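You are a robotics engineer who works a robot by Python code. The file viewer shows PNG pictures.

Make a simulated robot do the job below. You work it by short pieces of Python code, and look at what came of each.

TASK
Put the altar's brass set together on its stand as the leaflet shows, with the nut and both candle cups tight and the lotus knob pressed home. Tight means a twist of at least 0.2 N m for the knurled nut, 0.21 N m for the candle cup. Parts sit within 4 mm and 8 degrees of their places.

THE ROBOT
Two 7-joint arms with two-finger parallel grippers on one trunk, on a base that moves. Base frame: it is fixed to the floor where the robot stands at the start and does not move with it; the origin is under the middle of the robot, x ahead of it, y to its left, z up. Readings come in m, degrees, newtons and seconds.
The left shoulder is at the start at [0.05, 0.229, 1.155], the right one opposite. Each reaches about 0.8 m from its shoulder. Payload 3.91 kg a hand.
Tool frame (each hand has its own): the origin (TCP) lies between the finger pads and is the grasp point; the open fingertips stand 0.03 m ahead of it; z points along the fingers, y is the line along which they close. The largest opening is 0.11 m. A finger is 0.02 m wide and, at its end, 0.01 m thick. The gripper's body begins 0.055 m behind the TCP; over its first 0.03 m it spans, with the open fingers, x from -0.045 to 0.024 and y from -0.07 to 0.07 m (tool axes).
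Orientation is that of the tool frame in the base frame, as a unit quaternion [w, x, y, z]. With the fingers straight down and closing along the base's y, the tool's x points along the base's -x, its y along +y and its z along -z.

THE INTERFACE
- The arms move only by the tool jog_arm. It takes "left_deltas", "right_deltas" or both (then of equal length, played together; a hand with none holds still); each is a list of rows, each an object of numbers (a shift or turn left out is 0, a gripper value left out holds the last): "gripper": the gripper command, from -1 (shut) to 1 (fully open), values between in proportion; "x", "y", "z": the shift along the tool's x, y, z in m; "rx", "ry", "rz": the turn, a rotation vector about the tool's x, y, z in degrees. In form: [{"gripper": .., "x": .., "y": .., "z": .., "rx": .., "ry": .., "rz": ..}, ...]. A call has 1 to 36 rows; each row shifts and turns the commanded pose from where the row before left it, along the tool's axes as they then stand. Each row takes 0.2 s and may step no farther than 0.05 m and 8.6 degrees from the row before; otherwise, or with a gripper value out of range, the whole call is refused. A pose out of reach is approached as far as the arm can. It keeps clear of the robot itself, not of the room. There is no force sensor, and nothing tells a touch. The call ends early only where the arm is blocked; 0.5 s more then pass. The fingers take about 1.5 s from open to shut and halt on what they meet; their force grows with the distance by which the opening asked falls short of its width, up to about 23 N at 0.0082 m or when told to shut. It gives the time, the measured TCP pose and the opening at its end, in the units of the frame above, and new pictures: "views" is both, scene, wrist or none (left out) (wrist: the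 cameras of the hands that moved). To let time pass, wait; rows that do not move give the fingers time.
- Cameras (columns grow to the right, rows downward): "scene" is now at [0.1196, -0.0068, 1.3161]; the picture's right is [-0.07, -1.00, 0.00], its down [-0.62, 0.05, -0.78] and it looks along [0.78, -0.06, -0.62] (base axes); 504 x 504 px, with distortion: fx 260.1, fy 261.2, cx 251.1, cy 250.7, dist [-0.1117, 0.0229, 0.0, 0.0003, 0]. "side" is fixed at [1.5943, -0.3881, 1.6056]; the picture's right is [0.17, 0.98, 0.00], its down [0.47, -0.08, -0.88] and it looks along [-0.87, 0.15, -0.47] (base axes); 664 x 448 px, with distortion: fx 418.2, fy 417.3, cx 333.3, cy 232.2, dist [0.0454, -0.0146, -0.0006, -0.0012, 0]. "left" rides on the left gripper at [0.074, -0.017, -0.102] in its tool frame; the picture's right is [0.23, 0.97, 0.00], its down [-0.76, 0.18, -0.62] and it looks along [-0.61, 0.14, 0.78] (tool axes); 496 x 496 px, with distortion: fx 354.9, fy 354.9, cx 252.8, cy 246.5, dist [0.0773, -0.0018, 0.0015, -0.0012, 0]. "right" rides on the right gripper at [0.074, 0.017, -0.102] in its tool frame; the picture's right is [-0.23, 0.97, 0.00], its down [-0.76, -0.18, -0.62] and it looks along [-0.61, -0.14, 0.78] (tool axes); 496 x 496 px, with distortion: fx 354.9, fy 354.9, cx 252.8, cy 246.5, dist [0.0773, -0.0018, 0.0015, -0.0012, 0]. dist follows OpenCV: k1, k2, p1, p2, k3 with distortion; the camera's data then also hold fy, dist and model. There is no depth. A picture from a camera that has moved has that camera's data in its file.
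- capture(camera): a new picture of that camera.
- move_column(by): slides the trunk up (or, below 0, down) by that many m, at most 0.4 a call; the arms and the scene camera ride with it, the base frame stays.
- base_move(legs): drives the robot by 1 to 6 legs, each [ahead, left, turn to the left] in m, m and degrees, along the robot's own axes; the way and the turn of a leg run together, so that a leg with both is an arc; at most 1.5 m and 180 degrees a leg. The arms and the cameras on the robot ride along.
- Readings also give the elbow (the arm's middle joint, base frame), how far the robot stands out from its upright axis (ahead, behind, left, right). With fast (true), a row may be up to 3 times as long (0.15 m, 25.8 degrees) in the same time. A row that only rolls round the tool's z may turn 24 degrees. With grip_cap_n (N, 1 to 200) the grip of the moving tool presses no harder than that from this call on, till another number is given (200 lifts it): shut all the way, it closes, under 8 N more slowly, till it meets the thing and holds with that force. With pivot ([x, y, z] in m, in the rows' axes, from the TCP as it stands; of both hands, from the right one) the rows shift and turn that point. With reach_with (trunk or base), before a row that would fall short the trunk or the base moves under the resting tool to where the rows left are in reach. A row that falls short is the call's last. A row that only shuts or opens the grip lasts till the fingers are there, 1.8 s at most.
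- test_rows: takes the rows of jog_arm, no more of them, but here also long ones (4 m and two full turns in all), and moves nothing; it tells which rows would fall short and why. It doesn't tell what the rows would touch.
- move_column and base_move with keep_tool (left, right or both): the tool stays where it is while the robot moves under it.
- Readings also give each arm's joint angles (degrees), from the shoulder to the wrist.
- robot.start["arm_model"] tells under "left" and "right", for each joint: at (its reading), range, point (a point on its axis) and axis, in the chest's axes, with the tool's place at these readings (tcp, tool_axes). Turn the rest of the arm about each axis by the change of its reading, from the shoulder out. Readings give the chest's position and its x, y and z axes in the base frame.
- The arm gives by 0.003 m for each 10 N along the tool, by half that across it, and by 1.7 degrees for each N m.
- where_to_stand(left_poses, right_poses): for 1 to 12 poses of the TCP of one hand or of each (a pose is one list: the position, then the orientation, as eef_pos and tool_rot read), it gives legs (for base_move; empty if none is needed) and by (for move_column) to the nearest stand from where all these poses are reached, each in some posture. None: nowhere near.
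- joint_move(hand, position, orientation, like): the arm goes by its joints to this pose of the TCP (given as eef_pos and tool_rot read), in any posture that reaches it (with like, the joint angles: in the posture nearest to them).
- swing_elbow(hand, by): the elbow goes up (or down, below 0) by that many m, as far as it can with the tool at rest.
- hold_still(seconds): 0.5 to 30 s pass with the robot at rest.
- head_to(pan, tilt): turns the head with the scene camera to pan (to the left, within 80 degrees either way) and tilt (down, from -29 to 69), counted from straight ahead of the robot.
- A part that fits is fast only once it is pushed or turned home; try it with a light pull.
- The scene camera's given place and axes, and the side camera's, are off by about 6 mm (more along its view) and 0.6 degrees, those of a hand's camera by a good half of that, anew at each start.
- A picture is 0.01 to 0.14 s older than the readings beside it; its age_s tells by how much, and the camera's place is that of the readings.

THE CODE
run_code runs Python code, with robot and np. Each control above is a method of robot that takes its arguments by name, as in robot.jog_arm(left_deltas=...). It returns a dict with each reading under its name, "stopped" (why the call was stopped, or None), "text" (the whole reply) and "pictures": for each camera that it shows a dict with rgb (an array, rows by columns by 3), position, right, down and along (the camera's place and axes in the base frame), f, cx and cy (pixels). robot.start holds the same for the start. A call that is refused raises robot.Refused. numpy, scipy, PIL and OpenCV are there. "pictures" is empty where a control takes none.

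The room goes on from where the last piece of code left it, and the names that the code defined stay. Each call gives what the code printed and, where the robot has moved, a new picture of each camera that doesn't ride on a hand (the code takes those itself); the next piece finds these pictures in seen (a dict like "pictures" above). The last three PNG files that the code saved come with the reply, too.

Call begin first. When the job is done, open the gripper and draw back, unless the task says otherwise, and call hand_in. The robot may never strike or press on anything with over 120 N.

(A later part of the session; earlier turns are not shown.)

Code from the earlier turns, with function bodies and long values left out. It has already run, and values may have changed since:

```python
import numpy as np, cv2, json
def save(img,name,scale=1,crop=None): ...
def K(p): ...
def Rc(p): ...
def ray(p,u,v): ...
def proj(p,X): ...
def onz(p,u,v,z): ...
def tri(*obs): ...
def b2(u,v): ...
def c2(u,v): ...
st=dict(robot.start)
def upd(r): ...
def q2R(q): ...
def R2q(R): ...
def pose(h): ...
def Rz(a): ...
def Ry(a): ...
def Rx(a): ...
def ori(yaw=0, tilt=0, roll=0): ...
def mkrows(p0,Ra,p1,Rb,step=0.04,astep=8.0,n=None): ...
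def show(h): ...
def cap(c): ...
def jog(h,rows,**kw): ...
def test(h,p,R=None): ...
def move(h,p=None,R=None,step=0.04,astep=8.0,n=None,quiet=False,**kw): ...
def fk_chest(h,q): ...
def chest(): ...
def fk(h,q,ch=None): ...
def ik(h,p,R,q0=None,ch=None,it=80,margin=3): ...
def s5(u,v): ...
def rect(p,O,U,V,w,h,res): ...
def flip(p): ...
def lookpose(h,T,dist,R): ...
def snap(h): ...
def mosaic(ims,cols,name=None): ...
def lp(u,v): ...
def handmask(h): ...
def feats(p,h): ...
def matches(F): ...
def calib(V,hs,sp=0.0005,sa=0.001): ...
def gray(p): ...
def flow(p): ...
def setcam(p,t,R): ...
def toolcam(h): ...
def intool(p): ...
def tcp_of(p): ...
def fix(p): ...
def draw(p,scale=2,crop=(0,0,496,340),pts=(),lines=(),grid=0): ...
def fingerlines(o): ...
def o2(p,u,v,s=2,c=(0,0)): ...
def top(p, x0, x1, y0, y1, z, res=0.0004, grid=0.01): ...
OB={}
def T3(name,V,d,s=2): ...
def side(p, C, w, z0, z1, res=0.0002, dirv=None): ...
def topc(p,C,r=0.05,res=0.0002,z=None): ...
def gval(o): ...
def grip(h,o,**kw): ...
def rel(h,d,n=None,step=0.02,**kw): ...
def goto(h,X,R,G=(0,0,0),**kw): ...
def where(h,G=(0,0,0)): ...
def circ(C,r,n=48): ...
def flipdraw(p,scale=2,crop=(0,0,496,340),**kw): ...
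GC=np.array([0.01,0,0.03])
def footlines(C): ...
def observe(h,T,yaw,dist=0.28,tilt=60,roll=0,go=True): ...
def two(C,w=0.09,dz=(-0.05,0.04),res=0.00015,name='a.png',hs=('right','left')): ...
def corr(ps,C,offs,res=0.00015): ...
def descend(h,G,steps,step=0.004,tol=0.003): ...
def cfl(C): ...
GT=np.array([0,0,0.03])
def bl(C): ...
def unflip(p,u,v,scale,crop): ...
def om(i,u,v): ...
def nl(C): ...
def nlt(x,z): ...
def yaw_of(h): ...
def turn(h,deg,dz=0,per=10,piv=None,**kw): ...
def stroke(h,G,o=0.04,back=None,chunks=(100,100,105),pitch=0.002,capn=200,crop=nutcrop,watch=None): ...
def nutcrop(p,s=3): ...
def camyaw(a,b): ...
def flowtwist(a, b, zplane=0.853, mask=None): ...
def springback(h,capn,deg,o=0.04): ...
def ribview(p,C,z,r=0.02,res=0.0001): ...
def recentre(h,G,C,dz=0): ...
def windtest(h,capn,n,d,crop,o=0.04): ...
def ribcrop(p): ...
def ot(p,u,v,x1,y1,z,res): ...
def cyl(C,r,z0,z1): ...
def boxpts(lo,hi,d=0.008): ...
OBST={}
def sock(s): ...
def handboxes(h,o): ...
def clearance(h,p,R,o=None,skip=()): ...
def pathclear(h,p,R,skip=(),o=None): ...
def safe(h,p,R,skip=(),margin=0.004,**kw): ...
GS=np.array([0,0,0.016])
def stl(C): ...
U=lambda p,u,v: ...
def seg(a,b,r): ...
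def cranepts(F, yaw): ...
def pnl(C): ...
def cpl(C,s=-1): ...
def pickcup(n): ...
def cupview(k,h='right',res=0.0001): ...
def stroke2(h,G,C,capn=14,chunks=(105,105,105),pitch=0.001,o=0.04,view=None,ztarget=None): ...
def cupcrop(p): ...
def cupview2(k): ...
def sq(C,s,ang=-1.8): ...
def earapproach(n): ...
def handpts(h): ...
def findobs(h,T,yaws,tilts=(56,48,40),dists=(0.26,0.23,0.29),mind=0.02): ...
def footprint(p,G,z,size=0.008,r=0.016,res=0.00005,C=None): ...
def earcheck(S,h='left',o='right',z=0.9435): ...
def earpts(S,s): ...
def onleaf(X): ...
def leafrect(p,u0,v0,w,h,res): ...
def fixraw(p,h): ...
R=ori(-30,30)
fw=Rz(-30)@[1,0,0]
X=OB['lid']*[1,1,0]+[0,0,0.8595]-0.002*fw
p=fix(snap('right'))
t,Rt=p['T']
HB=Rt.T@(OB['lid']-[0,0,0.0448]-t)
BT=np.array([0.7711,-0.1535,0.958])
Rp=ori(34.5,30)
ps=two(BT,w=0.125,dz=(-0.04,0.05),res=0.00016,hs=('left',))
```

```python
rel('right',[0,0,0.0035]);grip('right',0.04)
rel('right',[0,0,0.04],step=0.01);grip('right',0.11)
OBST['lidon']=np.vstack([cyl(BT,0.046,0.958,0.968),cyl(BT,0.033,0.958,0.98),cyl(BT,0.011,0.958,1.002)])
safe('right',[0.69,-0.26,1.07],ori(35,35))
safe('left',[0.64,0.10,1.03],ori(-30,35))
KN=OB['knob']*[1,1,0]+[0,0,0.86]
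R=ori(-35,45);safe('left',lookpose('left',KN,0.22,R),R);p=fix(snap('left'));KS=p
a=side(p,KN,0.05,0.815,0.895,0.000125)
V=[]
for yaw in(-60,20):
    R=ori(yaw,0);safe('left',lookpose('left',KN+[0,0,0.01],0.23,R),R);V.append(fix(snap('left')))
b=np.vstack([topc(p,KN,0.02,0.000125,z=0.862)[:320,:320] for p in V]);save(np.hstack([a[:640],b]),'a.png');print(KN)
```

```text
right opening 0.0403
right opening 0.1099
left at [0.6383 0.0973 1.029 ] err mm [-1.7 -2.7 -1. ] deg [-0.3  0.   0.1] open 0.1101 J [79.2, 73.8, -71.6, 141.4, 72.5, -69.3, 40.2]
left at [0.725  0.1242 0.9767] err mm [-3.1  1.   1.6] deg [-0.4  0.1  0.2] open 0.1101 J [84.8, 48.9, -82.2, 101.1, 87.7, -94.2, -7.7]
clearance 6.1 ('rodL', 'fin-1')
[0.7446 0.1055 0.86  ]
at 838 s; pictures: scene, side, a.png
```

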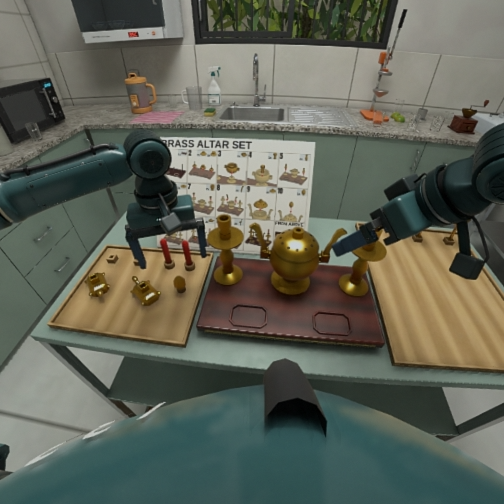

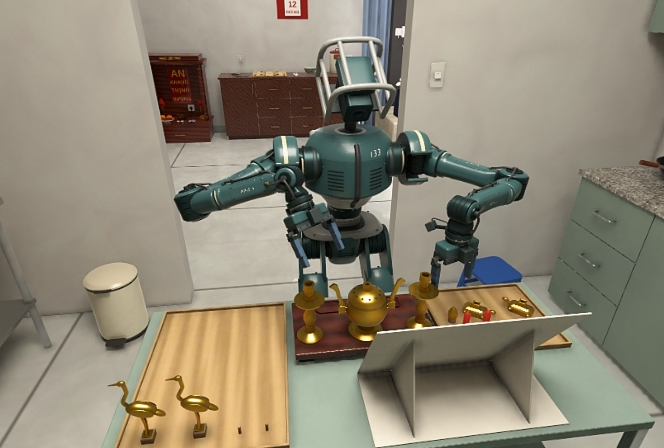

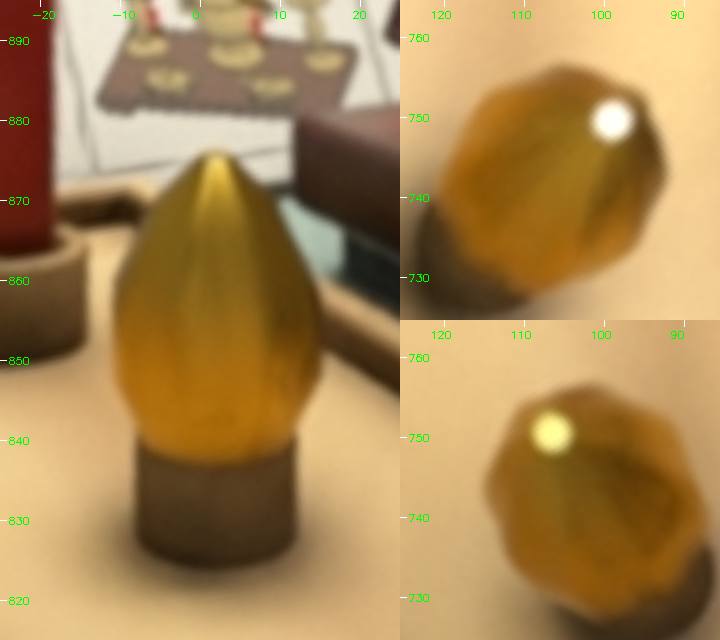

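```python
X,e=tri(ot(V[0],212,120,KN[0]+.02,KN[1]+.02,0.862,0.000125),ot(V[1],152,112,KN[0]+.02,KN[1]+.02,0.862,0.000125),(KS,*proj(KS,np.r_[KN[:2]+0.0021*np.array([-0.476,-0.879]),0.8758])));print(X,e)
OB['knob']=np.array([X[0],X[1],0.876]);OBST['knob']=cyl(X,0.0135,0.83,0.876)
OB['wick1']=np.array([0.8205,0.1005,0.92]);OB['wick2']=np.array([0.8215,0.157,0.92])
for n in('wick1','wick2'):OBST[n]=cyl(OB[n],0.009,0.83,0.924)
for y in range(-135,91,15):
    R=ori(y,0);q=OB['knob']*[1,1,0]+[0,0,0.844+0.03]
    print(y,[(round(c[0]*1e3),c[1],c[2]) for c in(clearance('left',q+[0,0,dz],R,0.044,skip=('knob','table')) for dz in(0,0.04,0.08))])
```

```text
[0.7449 0.1032 0.8751] [0.0008, 0.0005, 0.0005]
-135 [(0, 'rodL', 'body'), (1, 'rodL', 'body'), (16, 'rodL', 'body')]
-120 [(0, 'rodL', 'body'), (1, 'rodL', 'body'), (21, 'rodL', 'body')]
-105 [(5, 'wick1', 'body'), (13, 'rodL', 'body'), (33, 'wick1', 'tip1')]
-90 [(5, 'wick1', 'body'), (25, 'rodL', 'body'), (35, 'wick1', 'tip1')]
-75 [(5, 'wick1', 'body'), (28, 'wick1', 'fin1'), (33, 'wick1', 'tip1')]
-60 [(5, 'wick1', 'body'), (26, 'rodL', 'body'), (35, 'wick1', 'tip1')]
-45 [(5, 'wick1', 'body'), (15, 'rodL', 'body'), (40, 'rodL', 'body')]
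-30 [(0, 'rodL', 'body'), (1, 'rodL', 'body'), (23, 'rodL', 'body')]
-15 [(0, 'rodL', 'body'), (1, 'rodL', 'body'), (15, 'rodL', 'body')]
0 [(0, 'rodL', 'body'), (1, 'rodL', 'body'), (24, 'rodL', 'body')]
15 [(5, 'rodL', 'body'), (5, 'rodL', 'body'), (29, 'rodL', 'body')]
30 [(1, 'rodL', 'body'), (2, 'rodL', 'body'), (25, 'rodL', 'body')]
45 [(4, 'rodL', 'body'), (4, 'rodL', 'body'), (27, 'rodL', 'body')]
60 [(2, 'rodL', 'camera'), (17, 'rodL', 'body'), (34, 'rodL', 'camera')]
75 [(0, 'rodL', 'camera'), (0, 'rodL', 'camera'), (23, 'rodL', 'camera')]
90 [(0, 'rodL', 'camera'), (0, 'rodL', 'camera'), (24, 'rodL', 'camera')]
at 838 s; pictures: none, as the robot has not moved
```

```python
safe('left',pose('left')[0]+[-0.03,0.05,0.03],ori(0,0))
grip('left',0.044);R=ori(-75,0)
K0=OB['knob']*[1,1,0]
safe('left',K0+[-0.02,0.03,1.0],R,margin=0.008)
goto('left',K0+[0,0,0.885],R,GT,margin=0.008)
goto('left',K0+[0,0,0.8478],R,GT,step=0.008,skip=('knob','table'))
p=fix(snap('left'));t,Rt=p['T'];print('tip in tool',Rt.T@(OB['knob']-t))
a=flipdraw(p,4,(170,100,340,270),lines=[circ(OB['knob'],0.002),circ(K0+[0,0,0.853],0.0133),circ(K0+[0,0,0.8285],0.01)]);save(a,'a.png')
```

```text
left opening 0.0436
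clearance 12.6 ('knob', 'tip-1')
clearance 8.8 ('wick1', 'body')
left at [0.7442 0.1006 0.8805] err mm [-0.7 -2.6  2.7] deg [-0.2  0.1 -0. ] open 0.0436 J [74.8, 42.5, -84.7, 93.4, 78.8, -85.4, -24.0]
tip in tool [0.0016 0.002  0.0032]
at 845 s; pictures: scene, side, a.png
```

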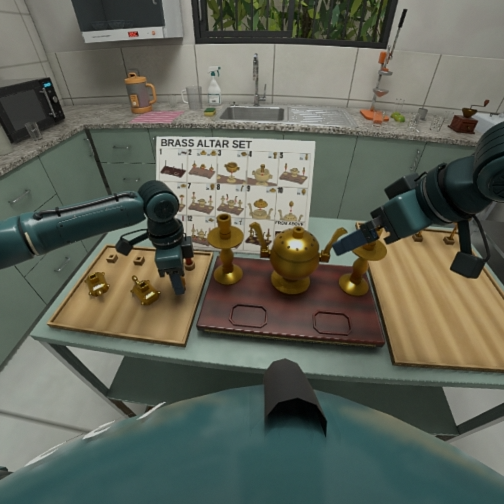

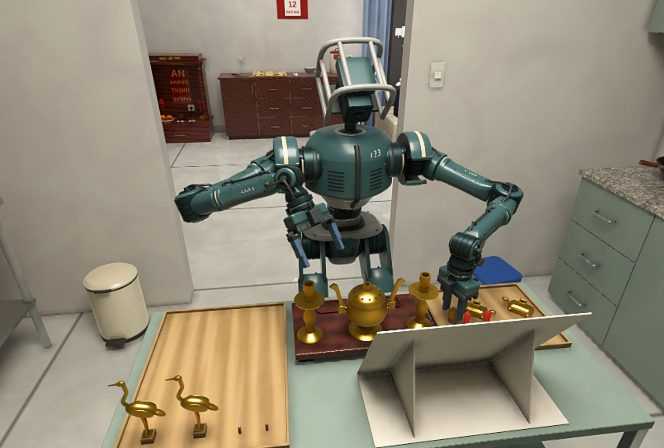

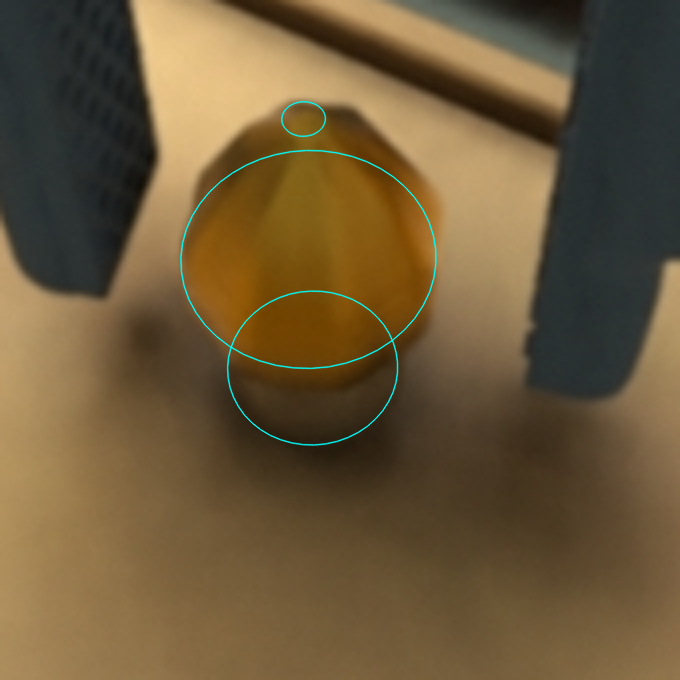

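```python
jog('left',[{'x':0.0015,'y':0.0017,'z':0.0015}])
grip('left',0,grip_cap_n=200);del OBST['knob']
rel('left',[0,0,0.03],step=0.006)
KB=np.array([0,0,0.0495])
goto('left',[0.735,0.115,0.95],R,KB)
goto('left',[0.68,0.06,1.035],R,KB)
Rp=ori(-90,0)
goto('left',[0.69,-0.13,1.035],Rp,KB)
HT=np.array([0.7713,-0.154,1.002])
goto('left',HT+[0,0,0.03],Rp,KB,step=0.025)
goto('left',HT+[0,0,0.008],Rp,KB,step=0.01)
findobs('right',HT,(30,35,40,45),tilts=(58,54,48),dists=(0.26,0.24,0.28),mind=0.015)
ps=two(HT,w=0.05,dz=(-0.03,0.06),res=0.00012,hs=('left','right'));print(where('left',KB),st['left_opening'])
```

```text
left opening 0.0255
left at [0.7328 0.1128 0.9977] err mm [-2.2 -2.2 -1.8] deg [ 0.2 -0.3 -0.5] open 0.0255 J [86.1, 45.8, -79.3, 98.8, 88.1, -98.2, -22.7]
left at [0.683  0.0606 1.0847] err mm [3.  0.6 0.2] deg [0.2 0.1 0.1] open 0.0255 J [99.1, 40.9, -78.8, 105.3, 101.5, -104.9, -8.2]
left at [ 0.6878 -0.1259  1.0845] err mm [-2.2  4.1  0. ] deg [-0.2  0.2 -0. ] open 0.0255 J [99.5, 9.0, -80.6, 85.9, 98.9, -101.4, -11.4]
left at [ 0.7731 -0.1556  1.0853] err mm [ 1.8 -1.6  3.8] deg [ 0.   0.  -0.2] open 0.0255 J [99.7, -3.5, -81.9, 55.4, 93.8, -101.6, -30.0]
left at [ 0.77   -0.1562  1.0578] err mm [-1.3 -2.2 -1.7] deg [-0.1 -0.1 -0. ] open 0.0255 J [97.4, -2.1, -84.1, 59.1, 93.5, -98.5, -28.1]
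observer 30 48 0.24 [ 0.6786 -0.2002  1.0576]
left picture right = [-0.9601 -0.2796] centre col 208
right picture right = [ 0.4107 -0.9118] centre col 624
[ 0.7699 -0.1565  1.0088] 0.0255
at 854 s; pictures: scene, side, a.png
```

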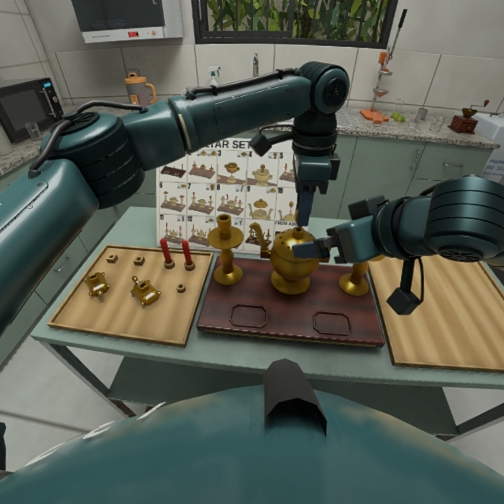

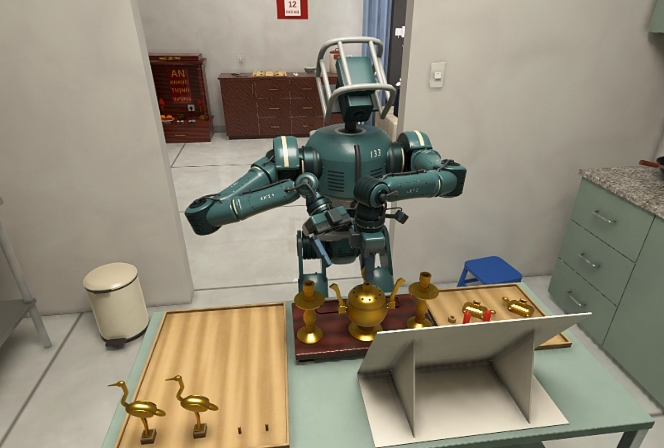

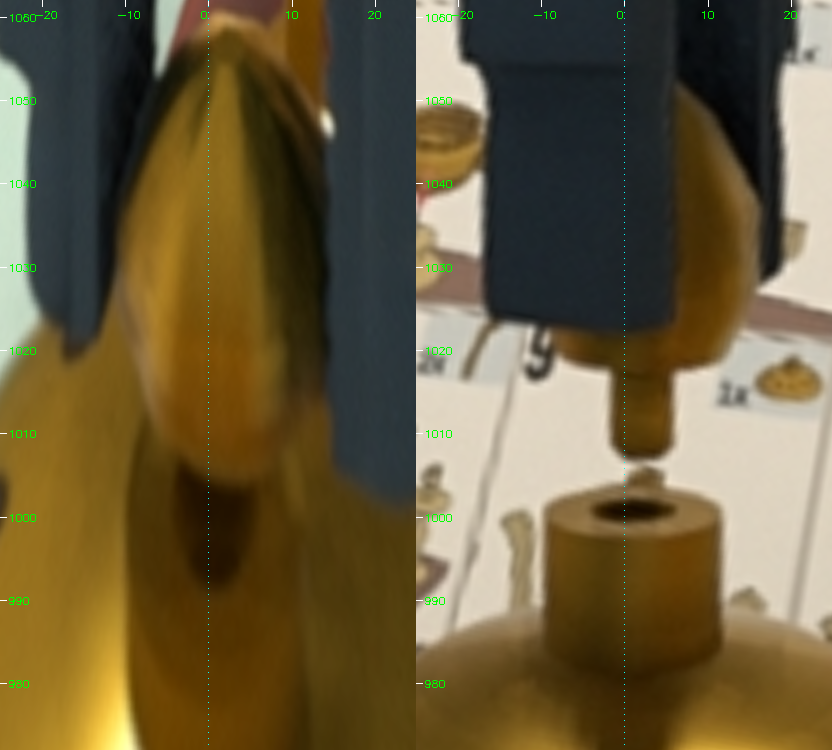

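```python
rel('left',corr(ps,HT,[11,10],0.00012)+[0,0,-0.003])
ps=two(HT,w=0.05,dz=(-0.02,0.03),res=0.00012,hs=('left','right'));print(where('left',KB))
```

```text
correction mm [0.8766 1.711 ]
left picture right = [-0.963  -0.2697] centre col 208
right picture right = [ 0.4091 -0.9125] centre col 624
[ 0.7699 -0.1549  1.0039]
at 854 s; pictures: scene, side, a.png
```

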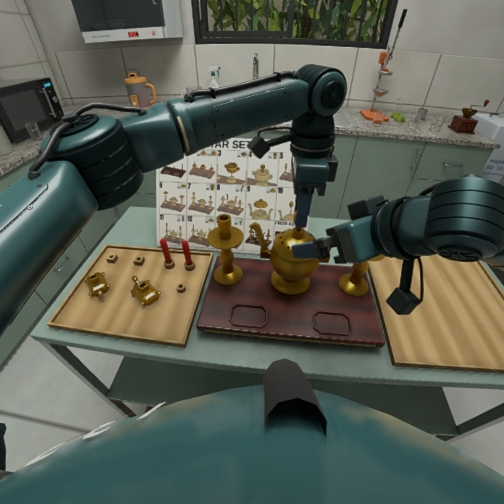

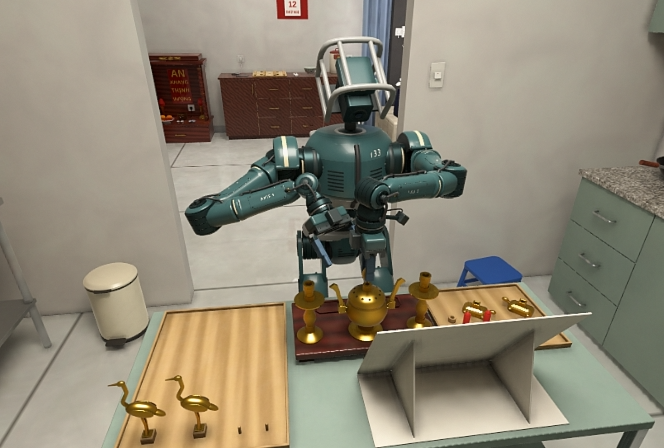

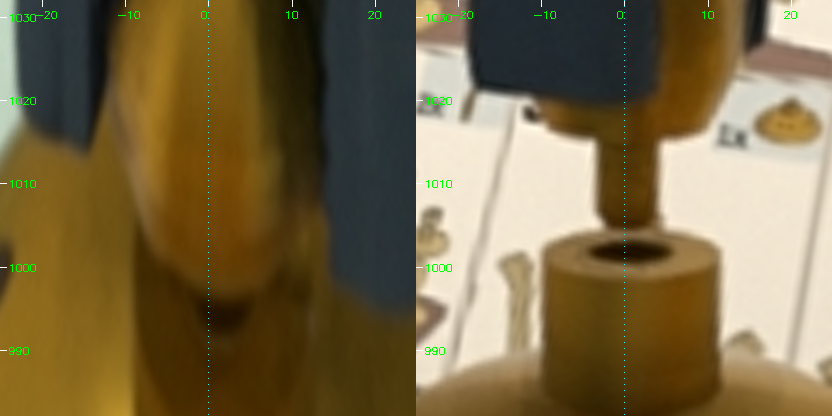

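```python
rel('left',corr(ps,HT,[-4,-3],0.00012))
def knobview():
    q=fix(snap('right'));return side(q,HT,0.04,0.992,1.03,0.0001)
ims=[]
for s in[0.005,0.004,0.003,0.003,0.003]:
    rel('left',[0,0,-s],step=0.002);print(where('left',KB));ims.append(knobview())
_=mosaic(ims,5,'a.png')
```

```text
correction mm [-0.3447 -0.5491]
[ 0.7695 -0.1546  0.9999]
[ 0.7711 -0.1555  0.9983]
[ 0.771  -0.155   0.9934]
[ 0.7721 -0.1542  0.9915]
[ 0.7714 -0.1551  0.9897]
at 859 s; pictures: scene, side, a.png
```

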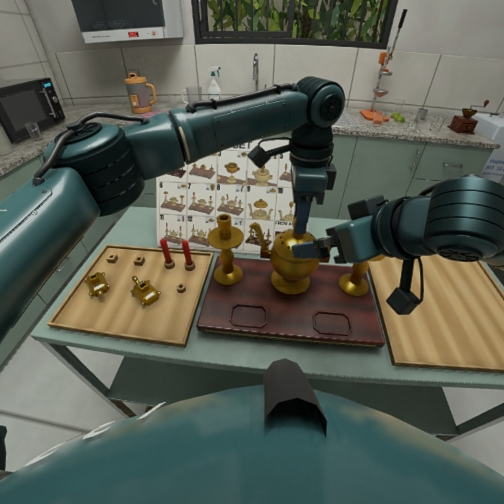

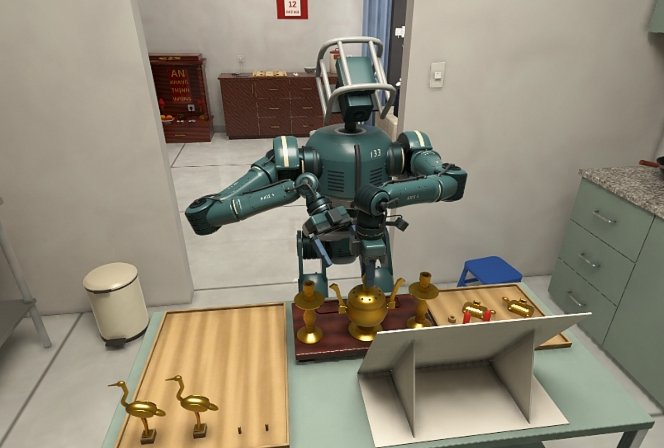

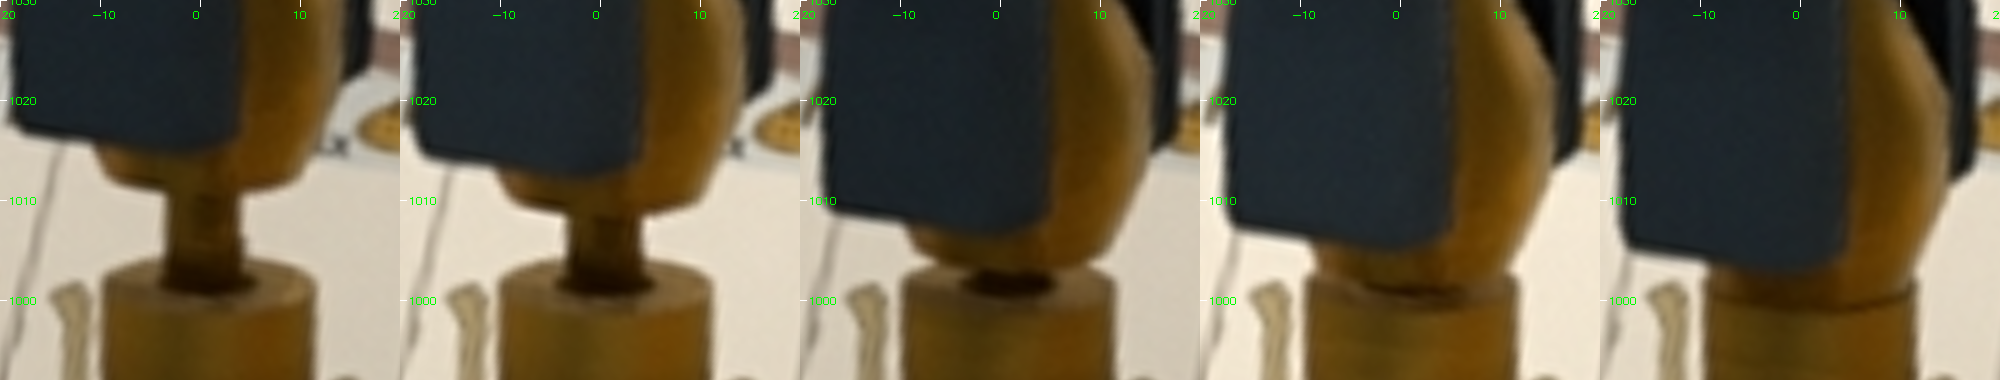

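```python
def lidview():
    q=fix(snap('right'));return side(q,HT,0.07,0.935,1.02,0.00015)
ims=[lidview()]
rel('left',[0,0,-0.005],step=0.001);print(where('left',KB));ims.append(lidview())
upd(robot.hold_still(seconds=0.5))
rel('left',[0,0,0.0075],step=0.002);print(where('left',KB));ims.append(lidview())
rel('left',[0,0,0.003],step=0.001);print(where('left',KB));ims.append(lidview())
_=mosaic(ims,4,'a.png')
```

```text
[ 0.7714 -0.1551  0.9897]
[ 0.7713 -0.155   0.9897]
[ 0.7703 -0.1539  0.9928]
at 862 s; pictures: scene, side, a.png
```

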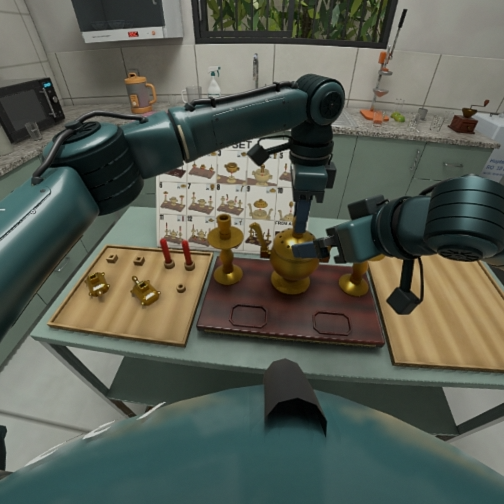

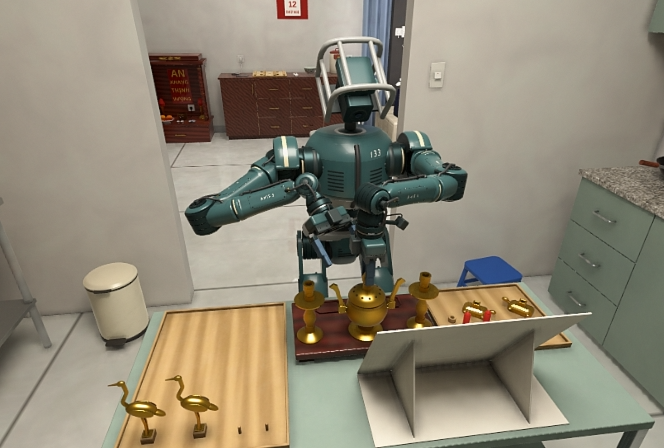

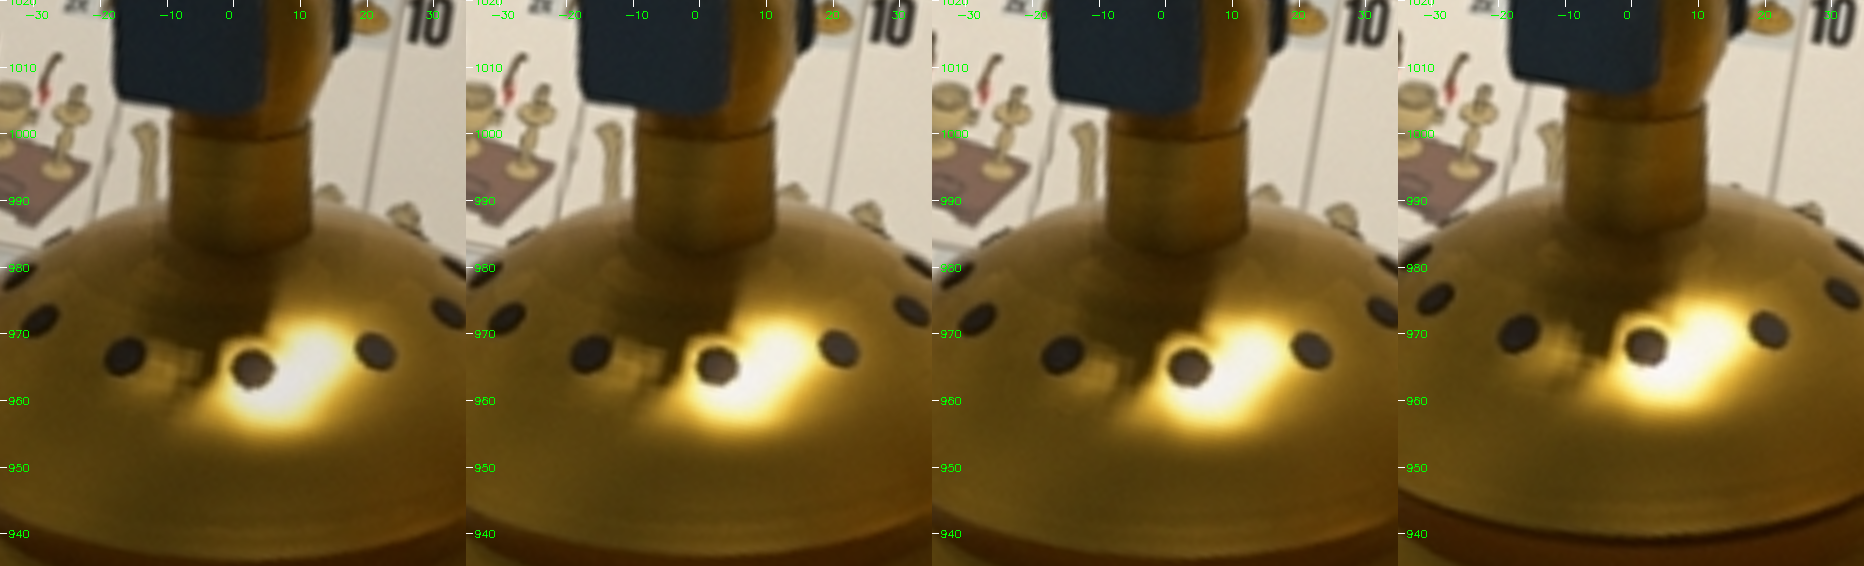

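```python
rel('left',[0,0,-0.0045],step=0.001);print(where('left',KB))
grip('left',0.044);rel('left',[0,0,0.045],step=0.01)
OBST['lidon']=np.vstack([OBST['lidon'],cyl(HT,0.0135,1.0,1.038)])
q=fix(snap('right'));save(side(q,HT,0.13,0.92,1.045,0.00025),'a.png')
safe('left',[0.68,0.0,1.11],ori(-50,15),margin=0.01)
safe('left',[0.70,0.17,1.04],ori(-30,20),margin=0.01)
CM=np.array([0.821,0.13,0.90]);V=[]
for yaw,tilt,d in[(-20,35,0.24),(-80,15,0.24)]:
    R=ori(yaw,tilt);safe('left',lookpose('left',CM,d,R),R,margin=0.012);V.append(fix(snap('left')))
_=mosaic([flipdraw(p,2.5,(100,20,420,290)) for p in V],2,'b.png')
```

```text
[ 0.7721 -0.1539  0.9895]
left opening 0.0444
left at [0.7377 0.1571 0.9778] err mm [1.8 2.9 0.3] deg [-0.2  0.3 -0.1] open 0.0444 J [77.3, 70.1, -80.6, 120.8, 65.9, -60.3, 35.5]
at 872 s; pictures: scene, side, a.png, b.png
```

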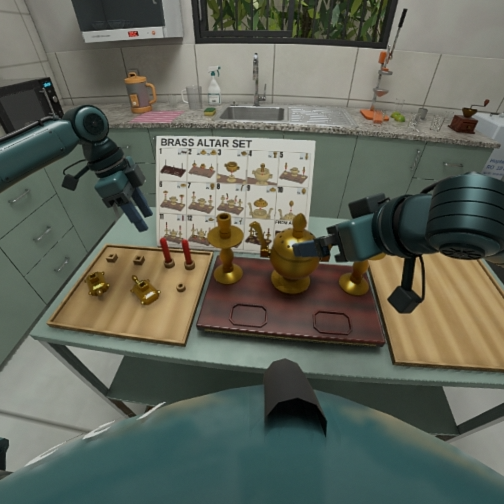

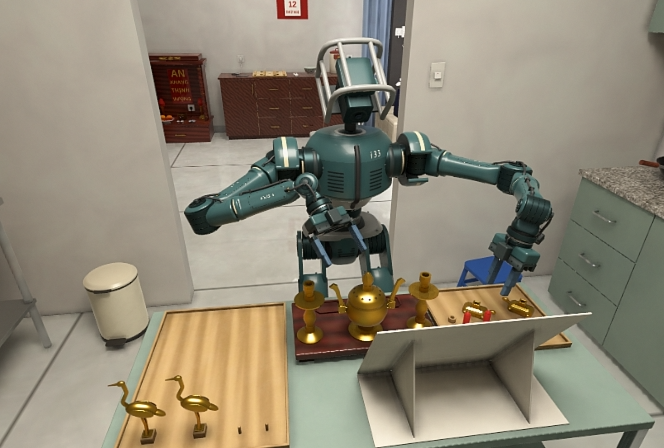

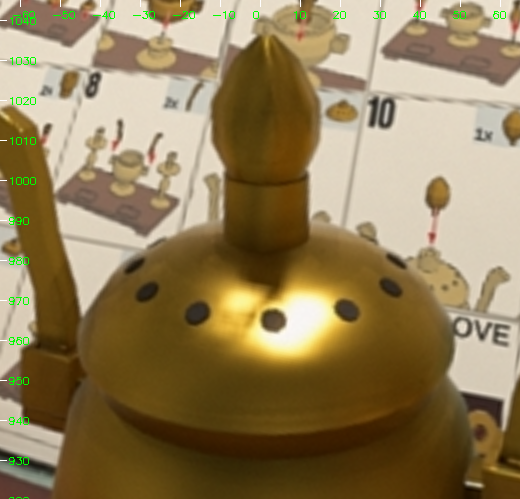

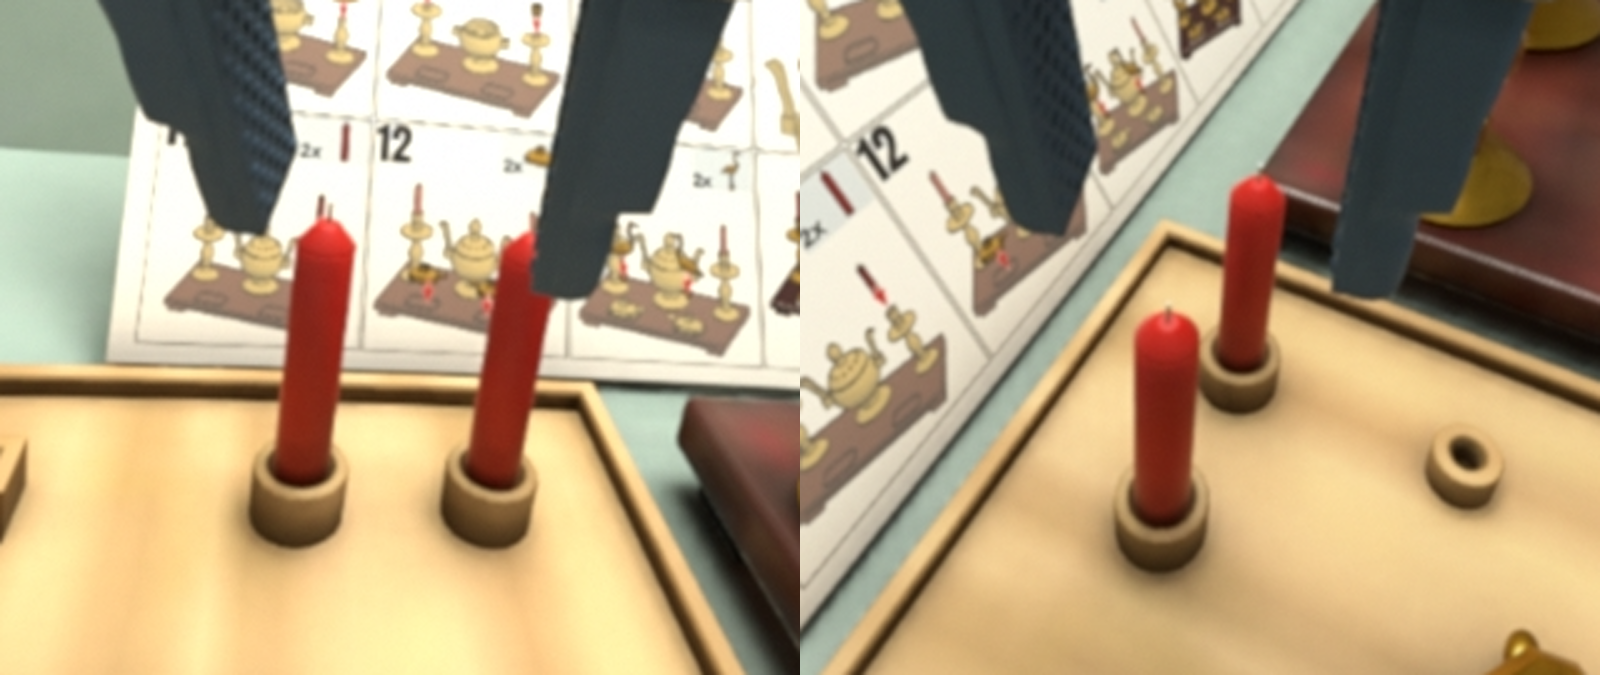

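```python
U=lambda p,u,v:unflip(p,u,v,2.5,(100,20,420,290))
print(tri(U(V[0],331,205),U(V[1],368,308)));c2_=tri(U(V[0],300,469),U(V[1],362,501));c1_=tri(U(V[0],492,473),U(V[1],441,357));print(c2_,c1_)
OB['cand2']=c2_[0]*[1,1,0]+[0,0,0.8285];OB['cand1']=c1_[0]*[1,1,0]+[0,0,0.8285]
del OBST['wick1'],OBST['wick2']
for n in('cand1','cand2'):OBST[n]=np.vstack([cyl(OB[n],0.008,0.83,0.912),cyl(OB[n],0.001,0.91,0.921),cyl(OB[n],0.0135,0.83,0.845)])
def cnl(B):return [circ(B+[0,0,z],r) for z,r in[(0.016,0.0135),(0.03,0.0075),(0.078,0.0075)]]
def candapproach(n,yaw):
    R=ori(yaw,35);X=OB[n]+[0,0,0.058];d=R[:,2]
    goto('left',X-0.07*d+[0,0,0.02],R,GS,margin=0.008);grip('left',0.036)
    goto('left',X-0.02*d,R,GS,step=0.015,skip=(n,),margin=0.008)
    goto('left',X,R,GS,step=0.008,skip=(n,),margin=0.008)
    p=fix(snap('left'));t,Rt=p['T'];print('grasp point in tool',Rt.T@(X-t))
    save(flipdraw(p,3,(150,20,360,290),lines=cnl(OB[n])),'a.png');return R
R=candapproach('cand2',-10)
```

```text
(array([0.821 , 0.1557, 0.9228]), [0.0007, 0.0007])
(array([0.8206, 0.156 , 0.8441]), [0.0007, 0.0007]) (array([0.8185, 0.102 , 0.844 ]), [0.001, 0.001])
left at [0.7752 0.1649 0.9772] err mm [3.1 0.4 0.3] deg [ 0.1 -0.5 -0.1] open 0.0444 J [82.0, 64.6, -84.4, 114.6, 61.4, -63.7, 45.8]
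left opening 0.0365
left at [0.7974 0.1581 0.9155] err mm [-2.9 -1.5 -0.5] deg [0.3 0.5 0.1] open 0.0365 J [75.4, 59.3, -86.6, 106.5, 56.0, -57.3, 46.1]
clearance 13.1 ('cand1', 'fin-1')
grasp point in tool [ 0.0004 -0.0004  0.0162]
at 877 s; pictures: scene, side, a.png
```

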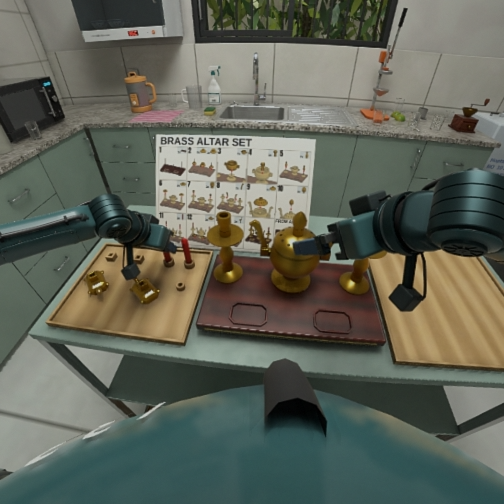

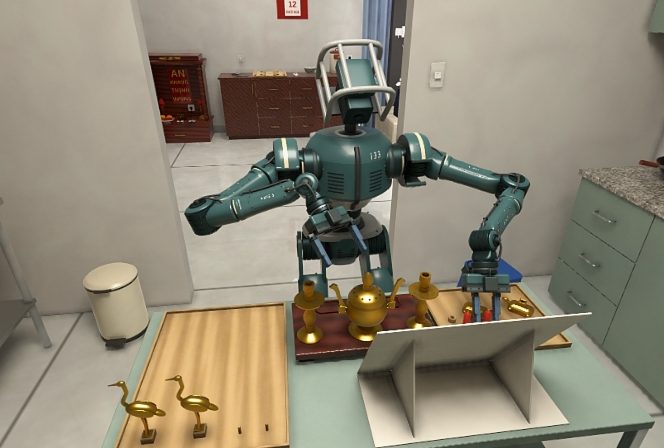

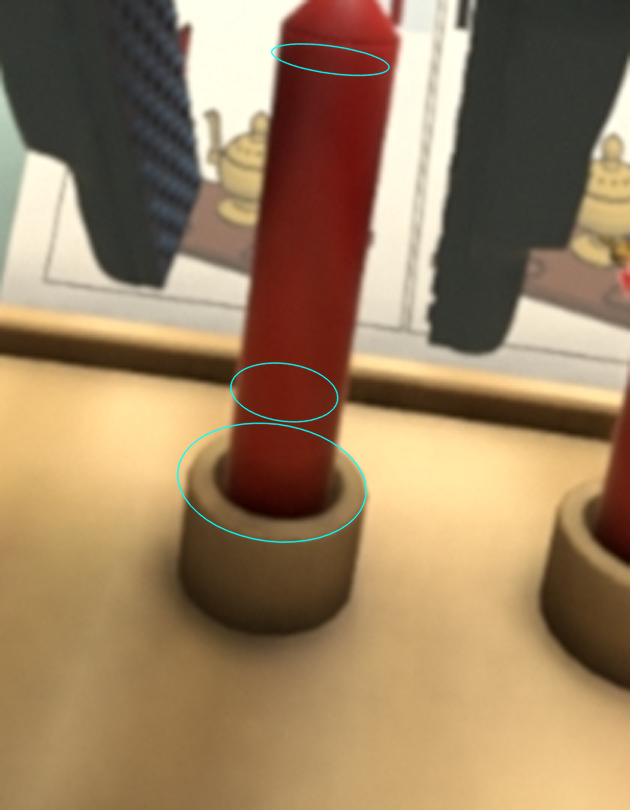

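```python
jog('left',[{'y':-0.0013}])
grip('left',0,grip_cap_n=10)
p=fix(snap('left'));t,Rt=p['T'];DB=Rt.T@(OB['cand2']-t);DB[1]=0;print(DB);del OBST['cand2']
rel('left',[0,0,0.03],step=0.006)
safe('right',[0.67,-0.30,1.06],ori(35,38),margin=0.01)
safe('right',[0.66,-0.46,1.06],ori(50,45),margin=0.01)
goto('left',[0.76,0.17,0.96],R,DB,margin=0.01)
goto('left',[0.69,0.08,1.05],ori(-25,35),DB,margin=0.01)
Rp=ori(-35,35)
goto('left',[0.69,-0.22,1.05],Rp,DB,margin=0.01)
CT={'R':np.array([0.7665,-0.2985,1.017]),'L':np.array([0.777,-0.0075,1.017])}
goto('left',CT['R']+[0,0,0.03],Rp,DB,margin=0.01,step=0.025)
goto('left',CT['R']+[0,0,0.007],Rp,DB,margin=0.01,step=0.01)
findobs('right',CT['R'],(55,62,70),tilts=(56,50,44),dists=(0.27,0.25,0.3),mind=0.02)
ps=two(CT['R'],w=0.05,dz=(-0.025,0.1),res=0.00015,hs=('left','right'));print(where('left',DB),st['left_opening'])
```

```text
left opening 0.0149
[0.0327 0.     0.0642]
right at [ 0.6668 -0.3008  1.0605] err mm [-3.2 -0.8  0.5] deg [ 0.5 -0.3 -0.1] open 0.1099 J [69.7, 70.4, -55.6, 134.6, 78.1, -71.1, 28.6]
right at [ 0.662  -0.4577  1.0616] err mm [2.  2.3 1.6] deg [-0.1  0.2 -0.1] open 0.1099 J [59.1, 98.4, -53.9, 115.9, 122.2, -55.5, -38.5]
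left at [0.7518 0.17   1.0286] err mm [ 1.7 -1.7 -2.7] deg [ 0.2 -0.2 -0.4] open 0.0149 J [86.2, 68.1, -79.7, 119.0, 68.4, -70.3, 43.3]
left at [0.6784 0.0835 1.125 ] err mm [-2.5 -0.8  3.7] deg [-0.   0.1  0.2] open 0.0149 J [101.1, 61.6, -73.2, 128.0, 86.7, -81.9, 43.8]
observer 55 56 0.27 [ 0.6788 -0.4075  1.0623]
left picture right = [-0.4425 -0.8968] centre col 167
right picture right = [ 0.7537 -0.6572] centre col 500
[ 0.7669 -0.2988  1.0228] 0.0149
at 892 s; pictures: scene, side, a.png
```

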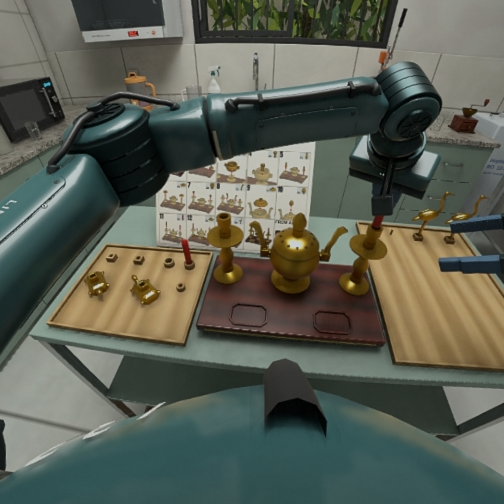

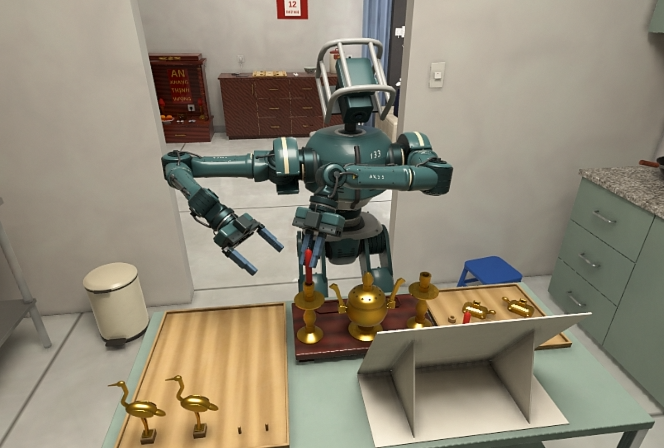

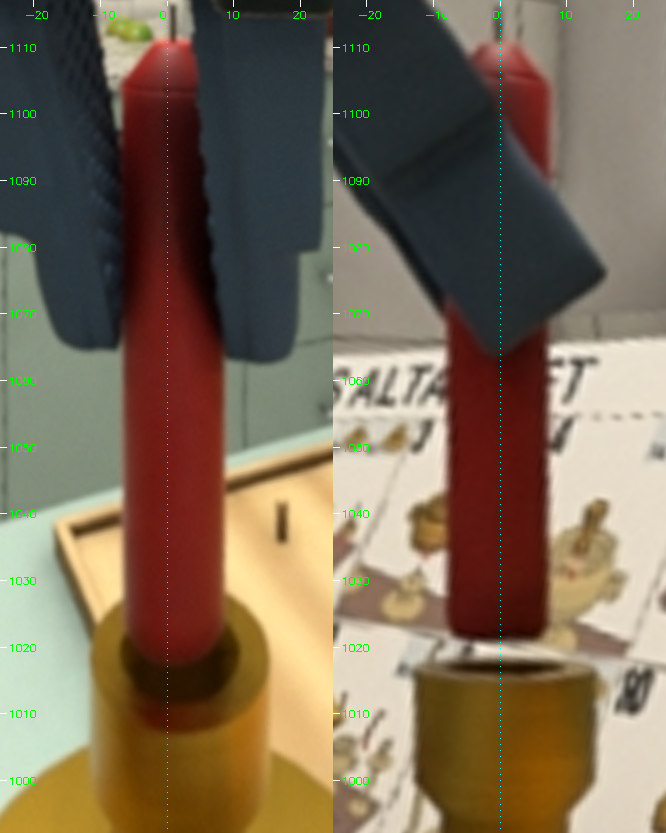

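```python
rel('left',corr(ps,CT['R'],[-6,-8]))
ims=[]
def cview(k):
    q=fix(snap('right'));return side(q,CT[k],0.04,0.995,1.115,0.0002)
ims.append(cview('R'))
ok=descend('left',DB,[0.008,0.005,0.004],step=0.002,tol=0.003);ims.append(cview('R'))
for s in(0.003,0.002,0.002):
    if ok: ok=descend('left',DB,[s],step=0.002,tol=0.0018);ims.append(cview('R'))
_=mosaic(ims,len(ims),'a.png')
```

```text
correction mm [ 0.5014 -1.251 ]
down 8.0 [ 0.7685 -0.2989  1.0156] lag mm 0.8
down 13.0 [ 0.765  -0.2994  1.0106] lag mm 0.8
down 17.0 [ 0.766  -0.299   1.0063] lag mm 0.5
down 3.0 [ 0.7666 -0.2987  1.0035] lag mm 0.3
down 2.0 [ 0.7659 -0.2988  1.0029] lag mm 1.3
down 2.0 [ 0.7658 -0.2989  1.0029] lag mm 2.0
HELD UP
at 897 s; pictures: scene, side, a.png
```

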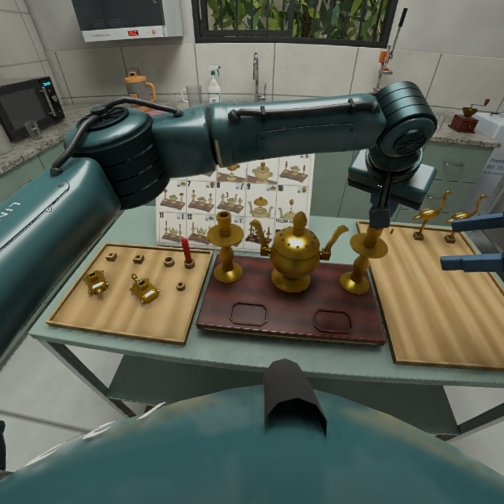

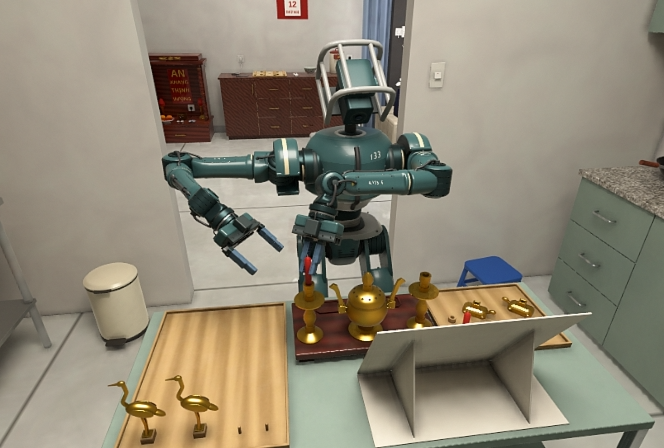

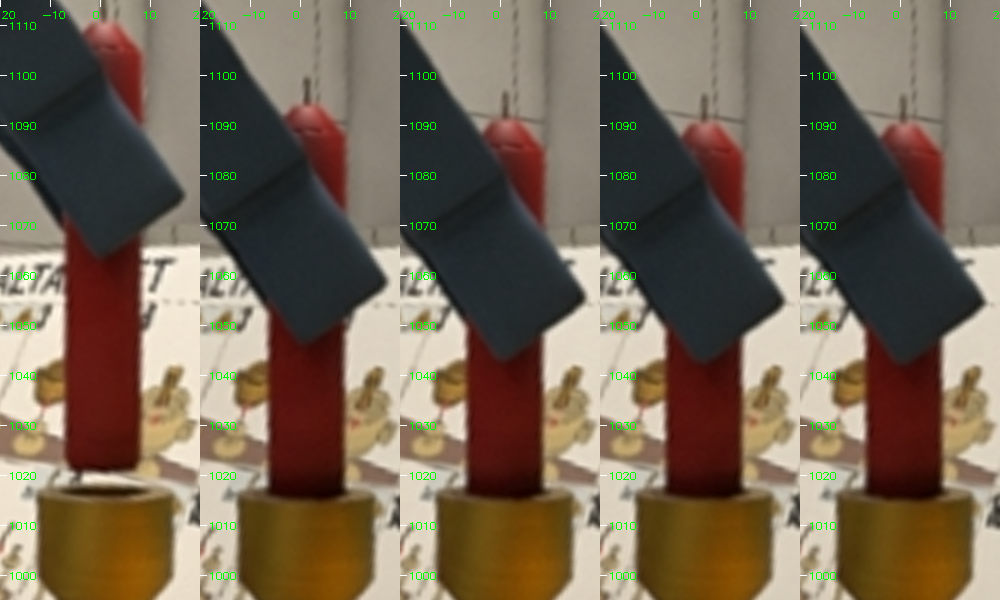

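```python
rel('left',[0,0,0.003]);grip('left',0.036)
jog('left',[{'z':-0.015}]*4)
OBST['candR']=cyl(CT['R'],0.008,1.0,1.098)
save(cview('R'),'b.png')
safe('left',[0.68,-0.18,1.13],ori(-35,35),margin=0.01)
safe('left',[0.68,0.12,1.11],ori(-40,35),margin=0.01)
safe('left',[0.73,0.18,1.01],ori(-45,35),margin=0.01)
R=candapproach('cand1',-48)
```

```text
left opening 0.0361
left at [0.7322 0.1824 1.0097] err mm [ 2.2  2.4 -0.3] deg [ 0.1 -0.1 -0.1] open 0.0361 J [76.3, 75.4, -72.9, 112.5, 93.8, -60.3, -9.8]
left at [0.7819 0.1371 0.9758] err mm [-3.6 -1.6 -1.1] deg [ 0.1  0.4 -0. ] open 0.0361 J [77.5, 62.1, -78.7, 102.2, 90.2, -57.2, -10.0]
left opening 0.0361
left at [0.8077 0.1173 0.9176] err mm [ 3.  -0.1  1.6] deg [ 0.  -0.2  0.1] open 0.0361 J [71.9, 55.6, -80.6, 95.3, 85.4, -50.8, -11.0]
grasp point in tool [-0.0005  0.0004  0.0154]
at 907 s; pictures: scene, side, b.png, a.png
```

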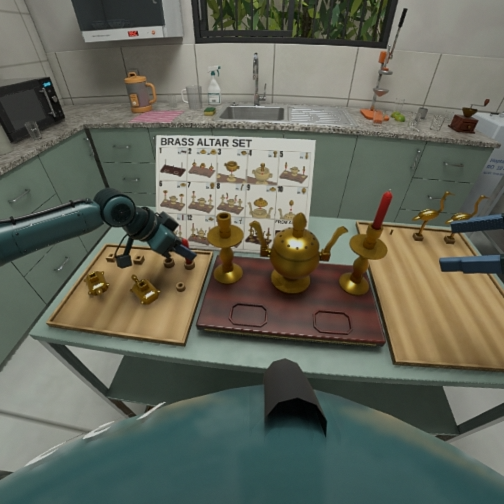

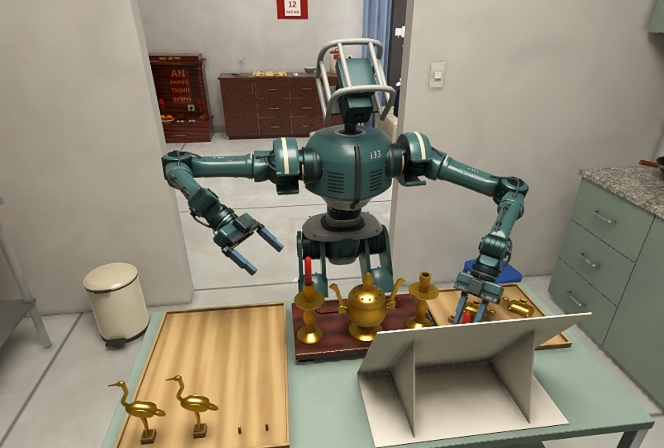

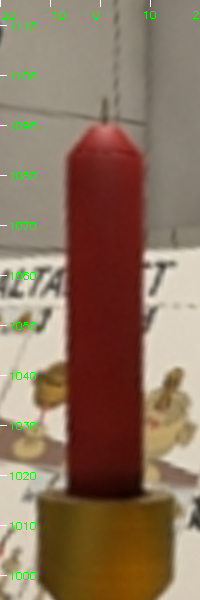

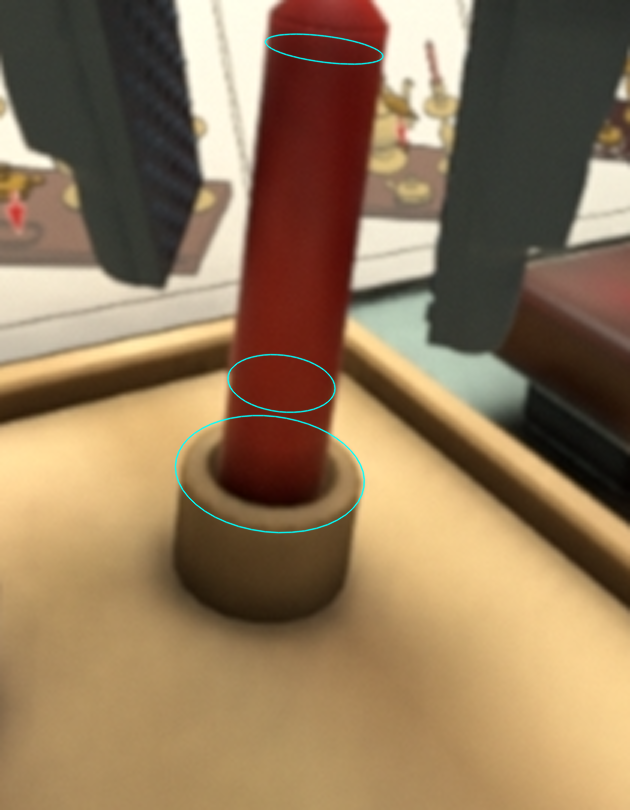

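```python
grip('left',0,grip_cap_n=10)
p=fix(snap('left'));t,Rt=p['T'];DB=Rt.T@(OB['cand1']-t);DB[1]=0;print(DB);del OBST['cand1']
rel('left',[0,0,0.03],step=0.006)
goto('left',[0.80,0.13,0.96],R,DB,margin=0.01)
goto('left',[0.78,0.10,1.05],R,DB,margin=0.01)
Rp=ori(-48,35)
goto('left',CT['L']+[0,0,0.03],Rp,DB,margin=0.01,step=0.025)
goto('left',CT['L']+[0,0,0.008],Rp,DB,margin=0.01,step=0.01)
safe('right',[0.64,-0.42,1.05],ori(35,25),margin=0.015)
safe('right',[0.64,-0.18,1.05],ori(35,30),margin=0.015)
findobs('right',CT['L'],(40,45,35),tilts=(56,50,44),dists=(0.29,0.31,0.27),mind=0.02)
ps=two(CT['L'],w=0.05,dz=(-0.025,0.05),res=0.00015,hs=('left','right'));print(where('left',DB),st['left_opening'])
```

```text
left opening 0.0149
[0.0329 0.     0.0628]
left at [0.7767 0.1084 1.1185] err mm [ 2.8  1.6 -1.8] deg [-0.2 -0.1 -0.3] open 0.0149 J [93.1, 56.9, -72.0, 101.1, 97.5, -74.7, -2.7]
left at [ 0.7687 -0.0022  1.1208] err mm [-2.2 -1.5  3.5] deg [-0.1 -0.2 -0.4] open 0.0149 J [96.6, 42.7, -75.7, 102.8, 90.8, -72.9, 13.9]
observer 40 56 0.29 [ 0.6477 -0.1013  1.0653]
left picture right = [-0.6392 -0.769 ] centre col 167
right picture right = [ 0.5607 -0.828 ] centre col 500
[ 0.7777 -0.0062  1.0251] 0.0149
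at 919 s; pictures: scene, side, a.png
```

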